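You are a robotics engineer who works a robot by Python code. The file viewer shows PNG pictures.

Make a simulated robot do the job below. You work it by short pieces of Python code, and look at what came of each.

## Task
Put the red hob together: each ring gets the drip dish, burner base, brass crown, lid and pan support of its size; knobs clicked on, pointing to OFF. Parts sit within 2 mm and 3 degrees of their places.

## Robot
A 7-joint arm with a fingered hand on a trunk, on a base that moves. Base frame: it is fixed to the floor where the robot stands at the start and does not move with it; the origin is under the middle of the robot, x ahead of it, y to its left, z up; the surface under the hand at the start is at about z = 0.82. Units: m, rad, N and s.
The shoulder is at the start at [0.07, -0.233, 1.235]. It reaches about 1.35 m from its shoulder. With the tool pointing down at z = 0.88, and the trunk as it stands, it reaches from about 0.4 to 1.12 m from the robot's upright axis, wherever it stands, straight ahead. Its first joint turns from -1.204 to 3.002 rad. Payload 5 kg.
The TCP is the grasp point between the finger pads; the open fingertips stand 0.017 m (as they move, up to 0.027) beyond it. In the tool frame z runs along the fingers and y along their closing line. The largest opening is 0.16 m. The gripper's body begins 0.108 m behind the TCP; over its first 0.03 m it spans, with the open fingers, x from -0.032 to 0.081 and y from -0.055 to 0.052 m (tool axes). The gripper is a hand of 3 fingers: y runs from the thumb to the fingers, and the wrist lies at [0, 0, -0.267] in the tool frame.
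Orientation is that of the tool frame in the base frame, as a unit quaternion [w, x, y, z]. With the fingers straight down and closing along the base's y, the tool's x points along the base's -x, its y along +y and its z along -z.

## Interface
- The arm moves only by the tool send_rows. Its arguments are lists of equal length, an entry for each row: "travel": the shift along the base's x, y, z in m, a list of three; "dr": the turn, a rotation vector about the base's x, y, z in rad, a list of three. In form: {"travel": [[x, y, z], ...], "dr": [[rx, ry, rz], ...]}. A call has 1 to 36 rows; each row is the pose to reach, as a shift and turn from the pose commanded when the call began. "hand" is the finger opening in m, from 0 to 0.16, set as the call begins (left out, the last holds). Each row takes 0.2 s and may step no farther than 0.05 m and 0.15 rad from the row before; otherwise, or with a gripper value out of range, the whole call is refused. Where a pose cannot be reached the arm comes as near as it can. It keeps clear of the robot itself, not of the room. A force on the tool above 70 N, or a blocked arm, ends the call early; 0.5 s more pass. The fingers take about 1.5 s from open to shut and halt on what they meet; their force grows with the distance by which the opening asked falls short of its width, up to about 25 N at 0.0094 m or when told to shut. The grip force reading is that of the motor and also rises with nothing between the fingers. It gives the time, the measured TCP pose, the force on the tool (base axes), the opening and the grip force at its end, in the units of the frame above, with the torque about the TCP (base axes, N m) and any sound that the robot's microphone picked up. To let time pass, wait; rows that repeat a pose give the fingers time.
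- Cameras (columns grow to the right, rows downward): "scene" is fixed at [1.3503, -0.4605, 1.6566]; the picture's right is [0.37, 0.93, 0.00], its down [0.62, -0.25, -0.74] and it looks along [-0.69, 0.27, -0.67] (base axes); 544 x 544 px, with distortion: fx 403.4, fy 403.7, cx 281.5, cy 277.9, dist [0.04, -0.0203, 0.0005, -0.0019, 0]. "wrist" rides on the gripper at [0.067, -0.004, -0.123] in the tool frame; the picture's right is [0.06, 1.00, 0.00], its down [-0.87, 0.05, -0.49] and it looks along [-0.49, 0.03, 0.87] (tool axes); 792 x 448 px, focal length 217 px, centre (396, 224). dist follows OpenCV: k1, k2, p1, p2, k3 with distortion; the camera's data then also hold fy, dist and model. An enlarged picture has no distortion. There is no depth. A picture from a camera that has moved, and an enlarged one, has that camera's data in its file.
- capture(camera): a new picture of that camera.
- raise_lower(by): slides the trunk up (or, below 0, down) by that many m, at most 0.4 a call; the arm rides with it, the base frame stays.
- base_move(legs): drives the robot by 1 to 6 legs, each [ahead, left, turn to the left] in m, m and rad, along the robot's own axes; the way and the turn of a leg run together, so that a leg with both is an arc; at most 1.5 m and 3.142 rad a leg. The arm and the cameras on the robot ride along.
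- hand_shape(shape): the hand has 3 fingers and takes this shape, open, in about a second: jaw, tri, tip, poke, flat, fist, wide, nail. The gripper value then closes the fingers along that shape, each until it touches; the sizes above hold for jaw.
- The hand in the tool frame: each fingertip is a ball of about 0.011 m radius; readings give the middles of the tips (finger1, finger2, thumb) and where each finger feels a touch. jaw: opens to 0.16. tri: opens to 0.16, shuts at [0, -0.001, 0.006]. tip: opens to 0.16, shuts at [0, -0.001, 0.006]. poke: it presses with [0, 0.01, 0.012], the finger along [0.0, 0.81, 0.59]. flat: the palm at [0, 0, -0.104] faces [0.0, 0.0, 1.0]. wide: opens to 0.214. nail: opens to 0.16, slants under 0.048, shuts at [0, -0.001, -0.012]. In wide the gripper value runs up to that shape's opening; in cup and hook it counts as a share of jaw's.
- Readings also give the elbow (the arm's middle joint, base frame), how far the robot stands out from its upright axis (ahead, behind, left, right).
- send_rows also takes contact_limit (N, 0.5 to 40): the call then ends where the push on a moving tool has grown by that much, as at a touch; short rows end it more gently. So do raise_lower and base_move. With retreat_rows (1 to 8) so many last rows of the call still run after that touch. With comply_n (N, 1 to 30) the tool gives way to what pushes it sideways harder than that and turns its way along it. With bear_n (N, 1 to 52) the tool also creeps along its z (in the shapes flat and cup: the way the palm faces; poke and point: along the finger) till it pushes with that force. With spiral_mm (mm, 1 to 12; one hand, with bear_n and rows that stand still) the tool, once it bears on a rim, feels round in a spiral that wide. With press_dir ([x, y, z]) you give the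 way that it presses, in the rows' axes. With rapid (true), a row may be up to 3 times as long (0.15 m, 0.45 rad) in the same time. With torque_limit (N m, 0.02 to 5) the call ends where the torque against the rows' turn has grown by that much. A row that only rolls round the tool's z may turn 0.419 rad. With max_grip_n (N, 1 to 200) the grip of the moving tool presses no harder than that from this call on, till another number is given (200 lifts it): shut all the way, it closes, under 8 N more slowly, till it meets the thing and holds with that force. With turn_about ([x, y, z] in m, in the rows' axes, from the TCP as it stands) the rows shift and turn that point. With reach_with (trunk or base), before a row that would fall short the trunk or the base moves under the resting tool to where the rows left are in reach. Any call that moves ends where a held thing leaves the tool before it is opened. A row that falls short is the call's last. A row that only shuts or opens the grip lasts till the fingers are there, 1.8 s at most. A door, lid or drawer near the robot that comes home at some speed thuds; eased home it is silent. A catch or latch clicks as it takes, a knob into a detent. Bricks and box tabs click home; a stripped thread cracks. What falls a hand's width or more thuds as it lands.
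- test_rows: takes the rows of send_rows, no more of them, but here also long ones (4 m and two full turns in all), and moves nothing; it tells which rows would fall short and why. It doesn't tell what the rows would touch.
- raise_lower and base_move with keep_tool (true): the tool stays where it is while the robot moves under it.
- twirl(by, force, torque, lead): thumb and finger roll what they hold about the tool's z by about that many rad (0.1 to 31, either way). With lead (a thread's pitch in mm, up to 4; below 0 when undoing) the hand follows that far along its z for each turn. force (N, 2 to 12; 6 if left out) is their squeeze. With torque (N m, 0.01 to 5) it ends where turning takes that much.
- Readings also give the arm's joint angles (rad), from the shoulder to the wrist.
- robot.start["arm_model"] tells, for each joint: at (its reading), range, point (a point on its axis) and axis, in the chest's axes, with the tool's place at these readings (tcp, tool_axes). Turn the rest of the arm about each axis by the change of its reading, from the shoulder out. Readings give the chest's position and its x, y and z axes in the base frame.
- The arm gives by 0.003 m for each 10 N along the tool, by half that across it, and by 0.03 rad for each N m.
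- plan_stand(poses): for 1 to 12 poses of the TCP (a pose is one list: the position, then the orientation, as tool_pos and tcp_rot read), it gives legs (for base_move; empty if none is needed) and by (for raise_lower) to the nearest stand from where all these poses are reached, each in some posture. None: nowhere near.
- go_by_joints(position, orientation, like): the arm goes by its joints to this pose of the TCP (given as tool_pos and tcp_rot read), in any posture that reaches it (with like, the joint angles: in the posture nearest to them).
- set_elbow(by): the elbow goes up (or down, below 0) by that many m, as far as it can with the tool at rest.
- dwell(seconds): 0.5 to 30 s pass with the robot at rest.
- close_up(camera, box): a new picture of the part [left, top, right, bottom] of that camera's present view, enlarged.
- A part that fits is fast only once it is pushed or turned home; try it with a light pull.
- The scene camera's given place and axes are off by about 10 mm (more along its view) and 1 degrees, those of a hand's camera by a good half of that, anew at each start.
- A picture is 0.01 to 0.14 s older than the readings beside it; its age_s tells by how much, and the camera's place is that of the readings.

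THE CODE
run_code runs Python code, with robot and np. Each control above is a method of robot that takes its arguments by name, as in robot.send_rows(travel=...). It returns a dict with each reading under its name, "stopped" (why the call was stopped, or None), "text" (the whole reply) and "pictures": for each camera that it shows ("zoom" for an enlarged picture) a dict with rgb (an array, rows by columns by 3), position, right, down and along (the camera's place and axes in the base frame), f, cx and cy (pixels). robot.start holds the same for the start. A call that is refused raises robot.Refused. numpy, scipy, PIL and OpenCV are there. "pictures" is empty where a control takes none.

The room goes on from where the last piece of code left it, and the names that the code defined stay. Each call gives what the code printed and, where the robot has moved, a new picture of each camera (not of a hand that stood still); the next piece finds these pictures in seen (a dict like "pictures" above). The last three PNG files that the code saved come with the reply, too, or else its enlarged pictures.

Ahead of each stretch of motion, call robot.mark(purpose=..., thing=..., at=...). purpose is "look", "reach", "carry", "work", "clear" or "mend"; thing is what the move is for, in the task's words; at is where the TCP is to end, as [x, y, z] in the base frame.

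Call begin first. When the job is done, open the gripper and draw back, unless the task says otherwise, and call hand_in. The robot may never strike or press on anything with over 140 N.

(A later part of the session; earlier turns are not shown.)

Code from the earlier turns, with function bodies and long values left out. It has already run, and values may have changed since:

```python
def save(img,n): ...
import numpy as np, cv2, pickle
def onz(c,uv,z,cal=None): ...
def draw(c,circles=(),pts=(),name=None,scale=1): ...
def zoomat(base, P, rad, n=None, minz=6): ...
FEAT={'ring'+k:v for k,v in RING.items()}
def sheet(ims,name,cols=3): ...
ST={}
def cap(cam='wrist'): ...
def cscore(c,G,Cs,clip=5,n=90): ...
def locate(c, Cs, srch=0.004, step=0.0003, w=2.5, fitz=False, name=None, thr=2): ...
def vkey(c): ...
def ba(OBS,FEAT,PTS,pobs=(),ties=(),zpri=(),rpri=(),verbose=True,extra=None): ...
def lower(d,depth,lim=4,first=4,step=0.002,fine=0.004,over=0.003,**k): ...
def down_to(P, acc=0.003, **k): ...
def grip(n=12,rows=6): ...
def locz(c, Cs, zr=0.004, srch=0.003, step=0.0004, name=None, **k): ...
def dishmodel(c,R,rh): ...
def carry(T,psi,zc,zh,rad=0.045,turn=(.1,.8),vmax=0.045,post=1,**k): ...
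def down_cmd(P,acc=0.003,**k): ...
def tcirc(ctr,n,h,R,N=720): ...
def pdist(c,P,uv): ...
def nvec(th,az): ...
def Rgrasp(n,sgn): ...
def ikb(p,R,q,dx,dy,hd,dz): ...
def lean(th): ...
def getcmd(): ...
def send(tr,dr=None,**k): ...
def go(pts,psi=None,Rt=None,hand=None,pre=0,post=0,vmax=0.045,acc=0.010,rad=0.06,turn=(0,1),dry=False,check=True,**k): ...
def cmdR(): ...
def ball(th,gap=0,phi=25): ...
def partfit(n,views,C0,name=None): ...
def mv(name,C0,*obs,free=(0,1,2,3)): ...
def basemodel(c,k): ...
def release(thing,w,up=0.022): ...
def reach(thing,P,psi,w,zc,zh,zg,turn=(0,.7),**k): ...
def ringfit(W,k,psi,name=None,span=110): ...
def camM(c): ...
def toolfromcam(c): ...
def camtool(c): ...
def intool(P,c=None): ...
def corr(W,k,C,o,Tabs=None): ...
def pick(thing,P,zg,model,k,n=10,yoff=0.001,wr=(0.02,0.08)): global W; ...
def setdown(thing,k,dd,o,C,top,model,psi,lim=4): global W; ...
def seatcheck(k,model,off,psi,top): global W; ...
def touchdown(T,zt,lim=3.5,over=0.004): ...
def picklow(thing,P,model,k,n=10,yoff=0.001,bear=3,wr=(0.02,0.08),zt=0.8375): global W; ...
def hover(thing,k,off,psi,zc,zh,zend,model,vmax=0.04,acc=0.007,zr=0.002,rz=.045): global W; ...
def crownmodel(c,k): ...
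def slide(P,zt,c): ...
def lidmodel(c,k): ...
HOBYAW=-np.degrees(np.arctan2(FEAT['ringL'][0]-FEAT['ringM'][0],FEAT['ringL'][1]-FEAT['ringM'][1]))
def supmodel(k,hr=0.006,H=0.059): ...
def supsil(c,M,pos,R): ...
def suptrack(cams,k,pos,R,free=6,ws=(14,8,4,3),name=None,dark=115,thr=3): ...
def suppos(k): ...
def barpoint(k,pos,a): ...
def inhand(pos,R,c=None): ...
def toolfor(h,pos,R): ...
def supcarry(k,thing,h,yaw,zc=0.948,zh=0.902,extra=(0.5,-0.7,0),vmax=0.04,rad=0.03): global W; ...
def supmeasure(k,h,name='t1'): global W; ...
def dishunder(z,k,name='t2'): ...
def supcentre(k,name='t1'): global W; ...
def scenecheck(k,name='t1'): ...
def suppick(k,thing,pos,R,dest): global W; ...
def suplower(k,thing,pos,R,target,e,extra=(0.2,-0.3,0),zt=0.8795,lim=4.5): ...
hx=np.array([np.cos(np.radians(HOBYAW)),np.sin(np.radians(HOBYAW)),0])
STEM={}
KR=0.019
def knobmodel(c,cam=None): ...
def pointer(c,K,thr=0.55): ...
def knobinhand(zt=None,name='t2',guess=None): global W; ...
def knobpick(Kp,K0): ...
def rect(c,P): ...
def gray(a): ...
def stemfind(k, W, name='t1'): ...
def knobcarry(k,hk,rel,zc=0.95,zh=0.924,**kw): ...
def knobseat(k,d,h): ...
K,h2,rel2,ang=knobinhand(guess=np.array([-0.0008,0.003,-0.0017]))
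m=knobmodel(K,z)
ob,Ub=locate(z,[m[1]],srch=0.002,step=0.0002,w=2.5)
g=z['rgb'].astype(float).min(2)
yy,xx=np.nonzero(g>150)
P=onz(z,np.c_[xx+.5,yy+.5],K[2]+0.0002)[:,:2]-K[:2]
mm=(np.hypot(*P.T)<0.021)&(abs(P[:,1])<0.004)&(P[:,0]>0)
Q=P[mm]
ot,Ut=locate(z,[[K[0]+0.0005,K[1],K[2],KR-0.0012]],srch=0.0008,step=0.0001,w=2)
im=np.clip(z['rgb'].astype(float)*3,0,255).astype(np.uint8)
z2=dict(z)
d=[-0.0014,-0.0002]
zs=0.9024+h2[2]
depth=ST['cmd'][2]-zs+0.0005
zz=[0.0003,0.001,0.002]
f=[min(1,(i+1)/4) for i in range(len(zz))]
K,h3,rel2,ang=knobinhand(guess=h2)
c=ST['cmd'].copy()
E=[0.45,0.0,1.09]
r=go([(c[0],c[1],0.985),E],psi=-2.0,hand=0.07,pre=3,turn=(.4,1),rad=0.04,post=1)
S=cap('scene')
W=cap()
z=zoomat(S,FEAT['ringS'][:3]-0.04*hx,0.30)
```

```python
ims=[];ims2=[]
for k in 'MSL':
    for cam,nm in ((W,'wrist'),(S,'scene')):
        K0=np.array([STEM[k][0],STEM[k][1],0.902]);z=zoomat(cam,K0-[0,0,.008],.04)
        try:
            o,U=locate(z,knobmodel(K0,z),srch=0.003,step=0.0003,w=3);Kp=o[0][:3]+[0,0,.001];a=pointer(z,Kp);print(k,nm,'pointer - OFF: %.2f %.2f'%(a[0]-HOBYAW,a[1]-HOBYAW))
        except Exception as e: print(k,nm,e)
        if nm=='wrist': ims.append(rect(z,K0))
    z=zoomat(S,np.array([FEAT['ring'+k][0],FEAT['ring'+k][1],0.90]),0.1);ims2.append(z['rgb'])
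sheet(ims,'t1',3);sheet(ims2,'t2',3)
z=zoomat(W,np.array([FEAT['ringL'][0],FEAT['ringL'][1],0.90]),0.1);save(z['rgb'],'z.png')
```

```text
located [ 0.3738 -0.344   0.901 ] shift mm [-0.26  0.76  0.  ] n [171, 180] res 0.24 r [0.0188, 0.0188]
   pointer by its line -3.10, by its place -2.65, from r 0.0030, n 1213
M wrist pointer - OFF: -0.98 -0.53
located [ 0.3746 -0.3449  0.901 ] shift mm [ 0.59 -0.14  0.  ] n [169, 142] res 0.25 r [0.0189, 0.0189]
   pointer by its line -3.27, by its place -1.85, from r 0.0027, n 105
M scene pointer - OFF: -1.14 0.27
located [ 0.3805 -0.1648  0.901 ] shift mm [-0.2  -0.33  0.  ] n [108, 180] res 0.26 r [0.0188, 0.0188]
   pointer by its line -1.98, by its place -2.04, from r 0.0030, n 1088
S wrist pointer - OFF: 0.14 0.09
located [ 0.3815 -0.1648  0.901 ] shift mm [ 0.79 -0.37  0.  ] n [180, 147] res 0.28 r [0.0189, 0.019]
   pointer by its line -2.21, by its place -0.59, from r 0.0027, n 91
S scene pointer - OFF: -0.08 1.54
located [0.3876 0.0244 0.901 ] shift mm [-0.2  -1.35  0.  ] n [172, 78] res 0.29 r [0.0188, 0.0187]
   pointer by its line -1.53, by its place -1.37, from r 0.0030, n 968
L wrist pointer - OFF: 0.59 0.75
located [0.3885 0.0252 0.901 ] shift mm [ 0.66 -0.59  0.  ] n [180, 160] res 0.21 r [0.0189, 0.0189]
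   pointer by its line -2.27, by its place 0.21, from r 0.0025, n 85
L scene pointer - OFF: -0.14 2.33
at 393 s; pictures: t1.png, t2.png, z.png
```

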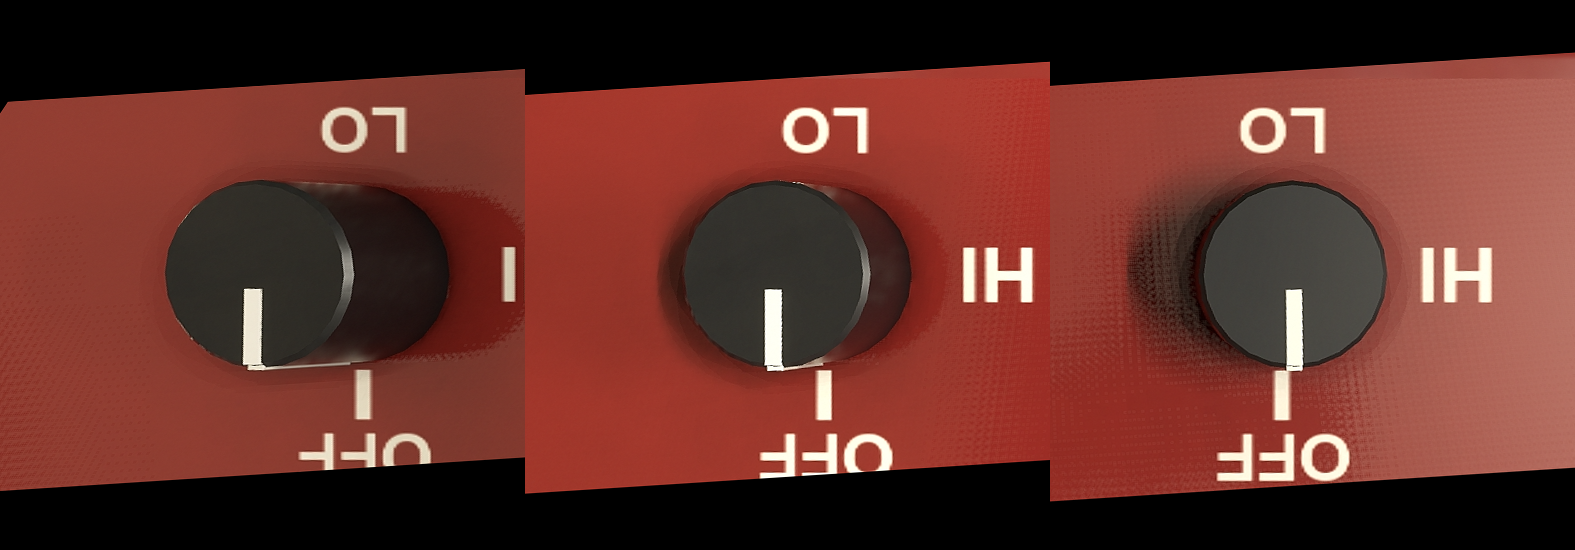

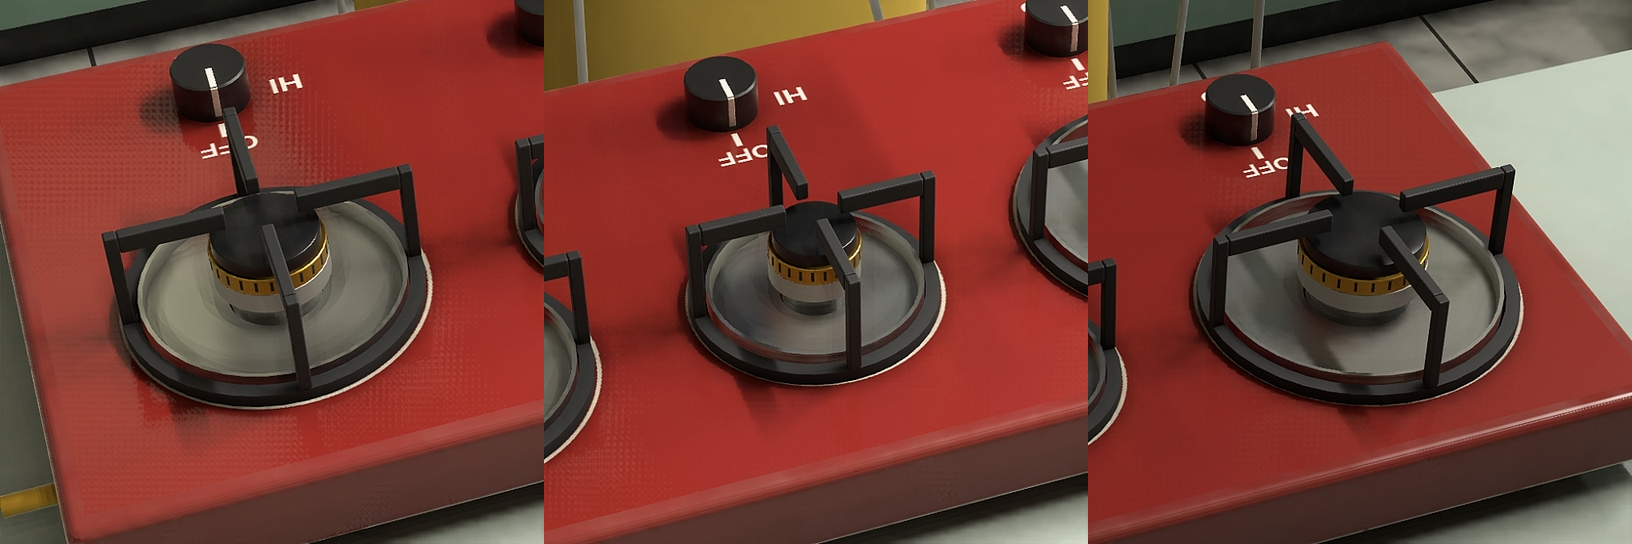

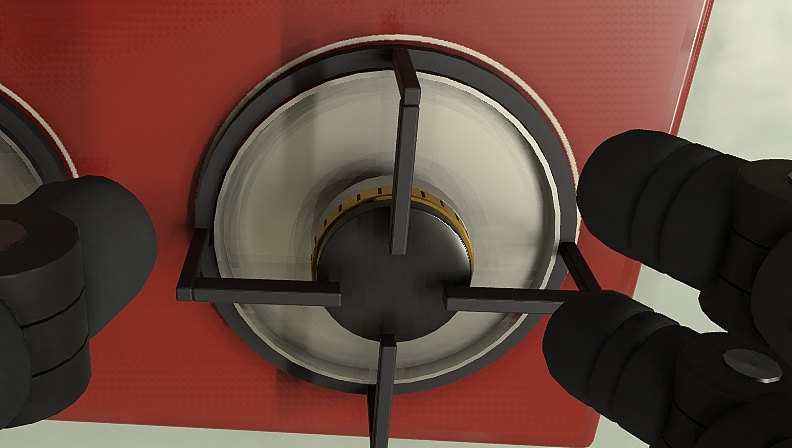

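Request:
hand_in()

```text
Handed in.
```

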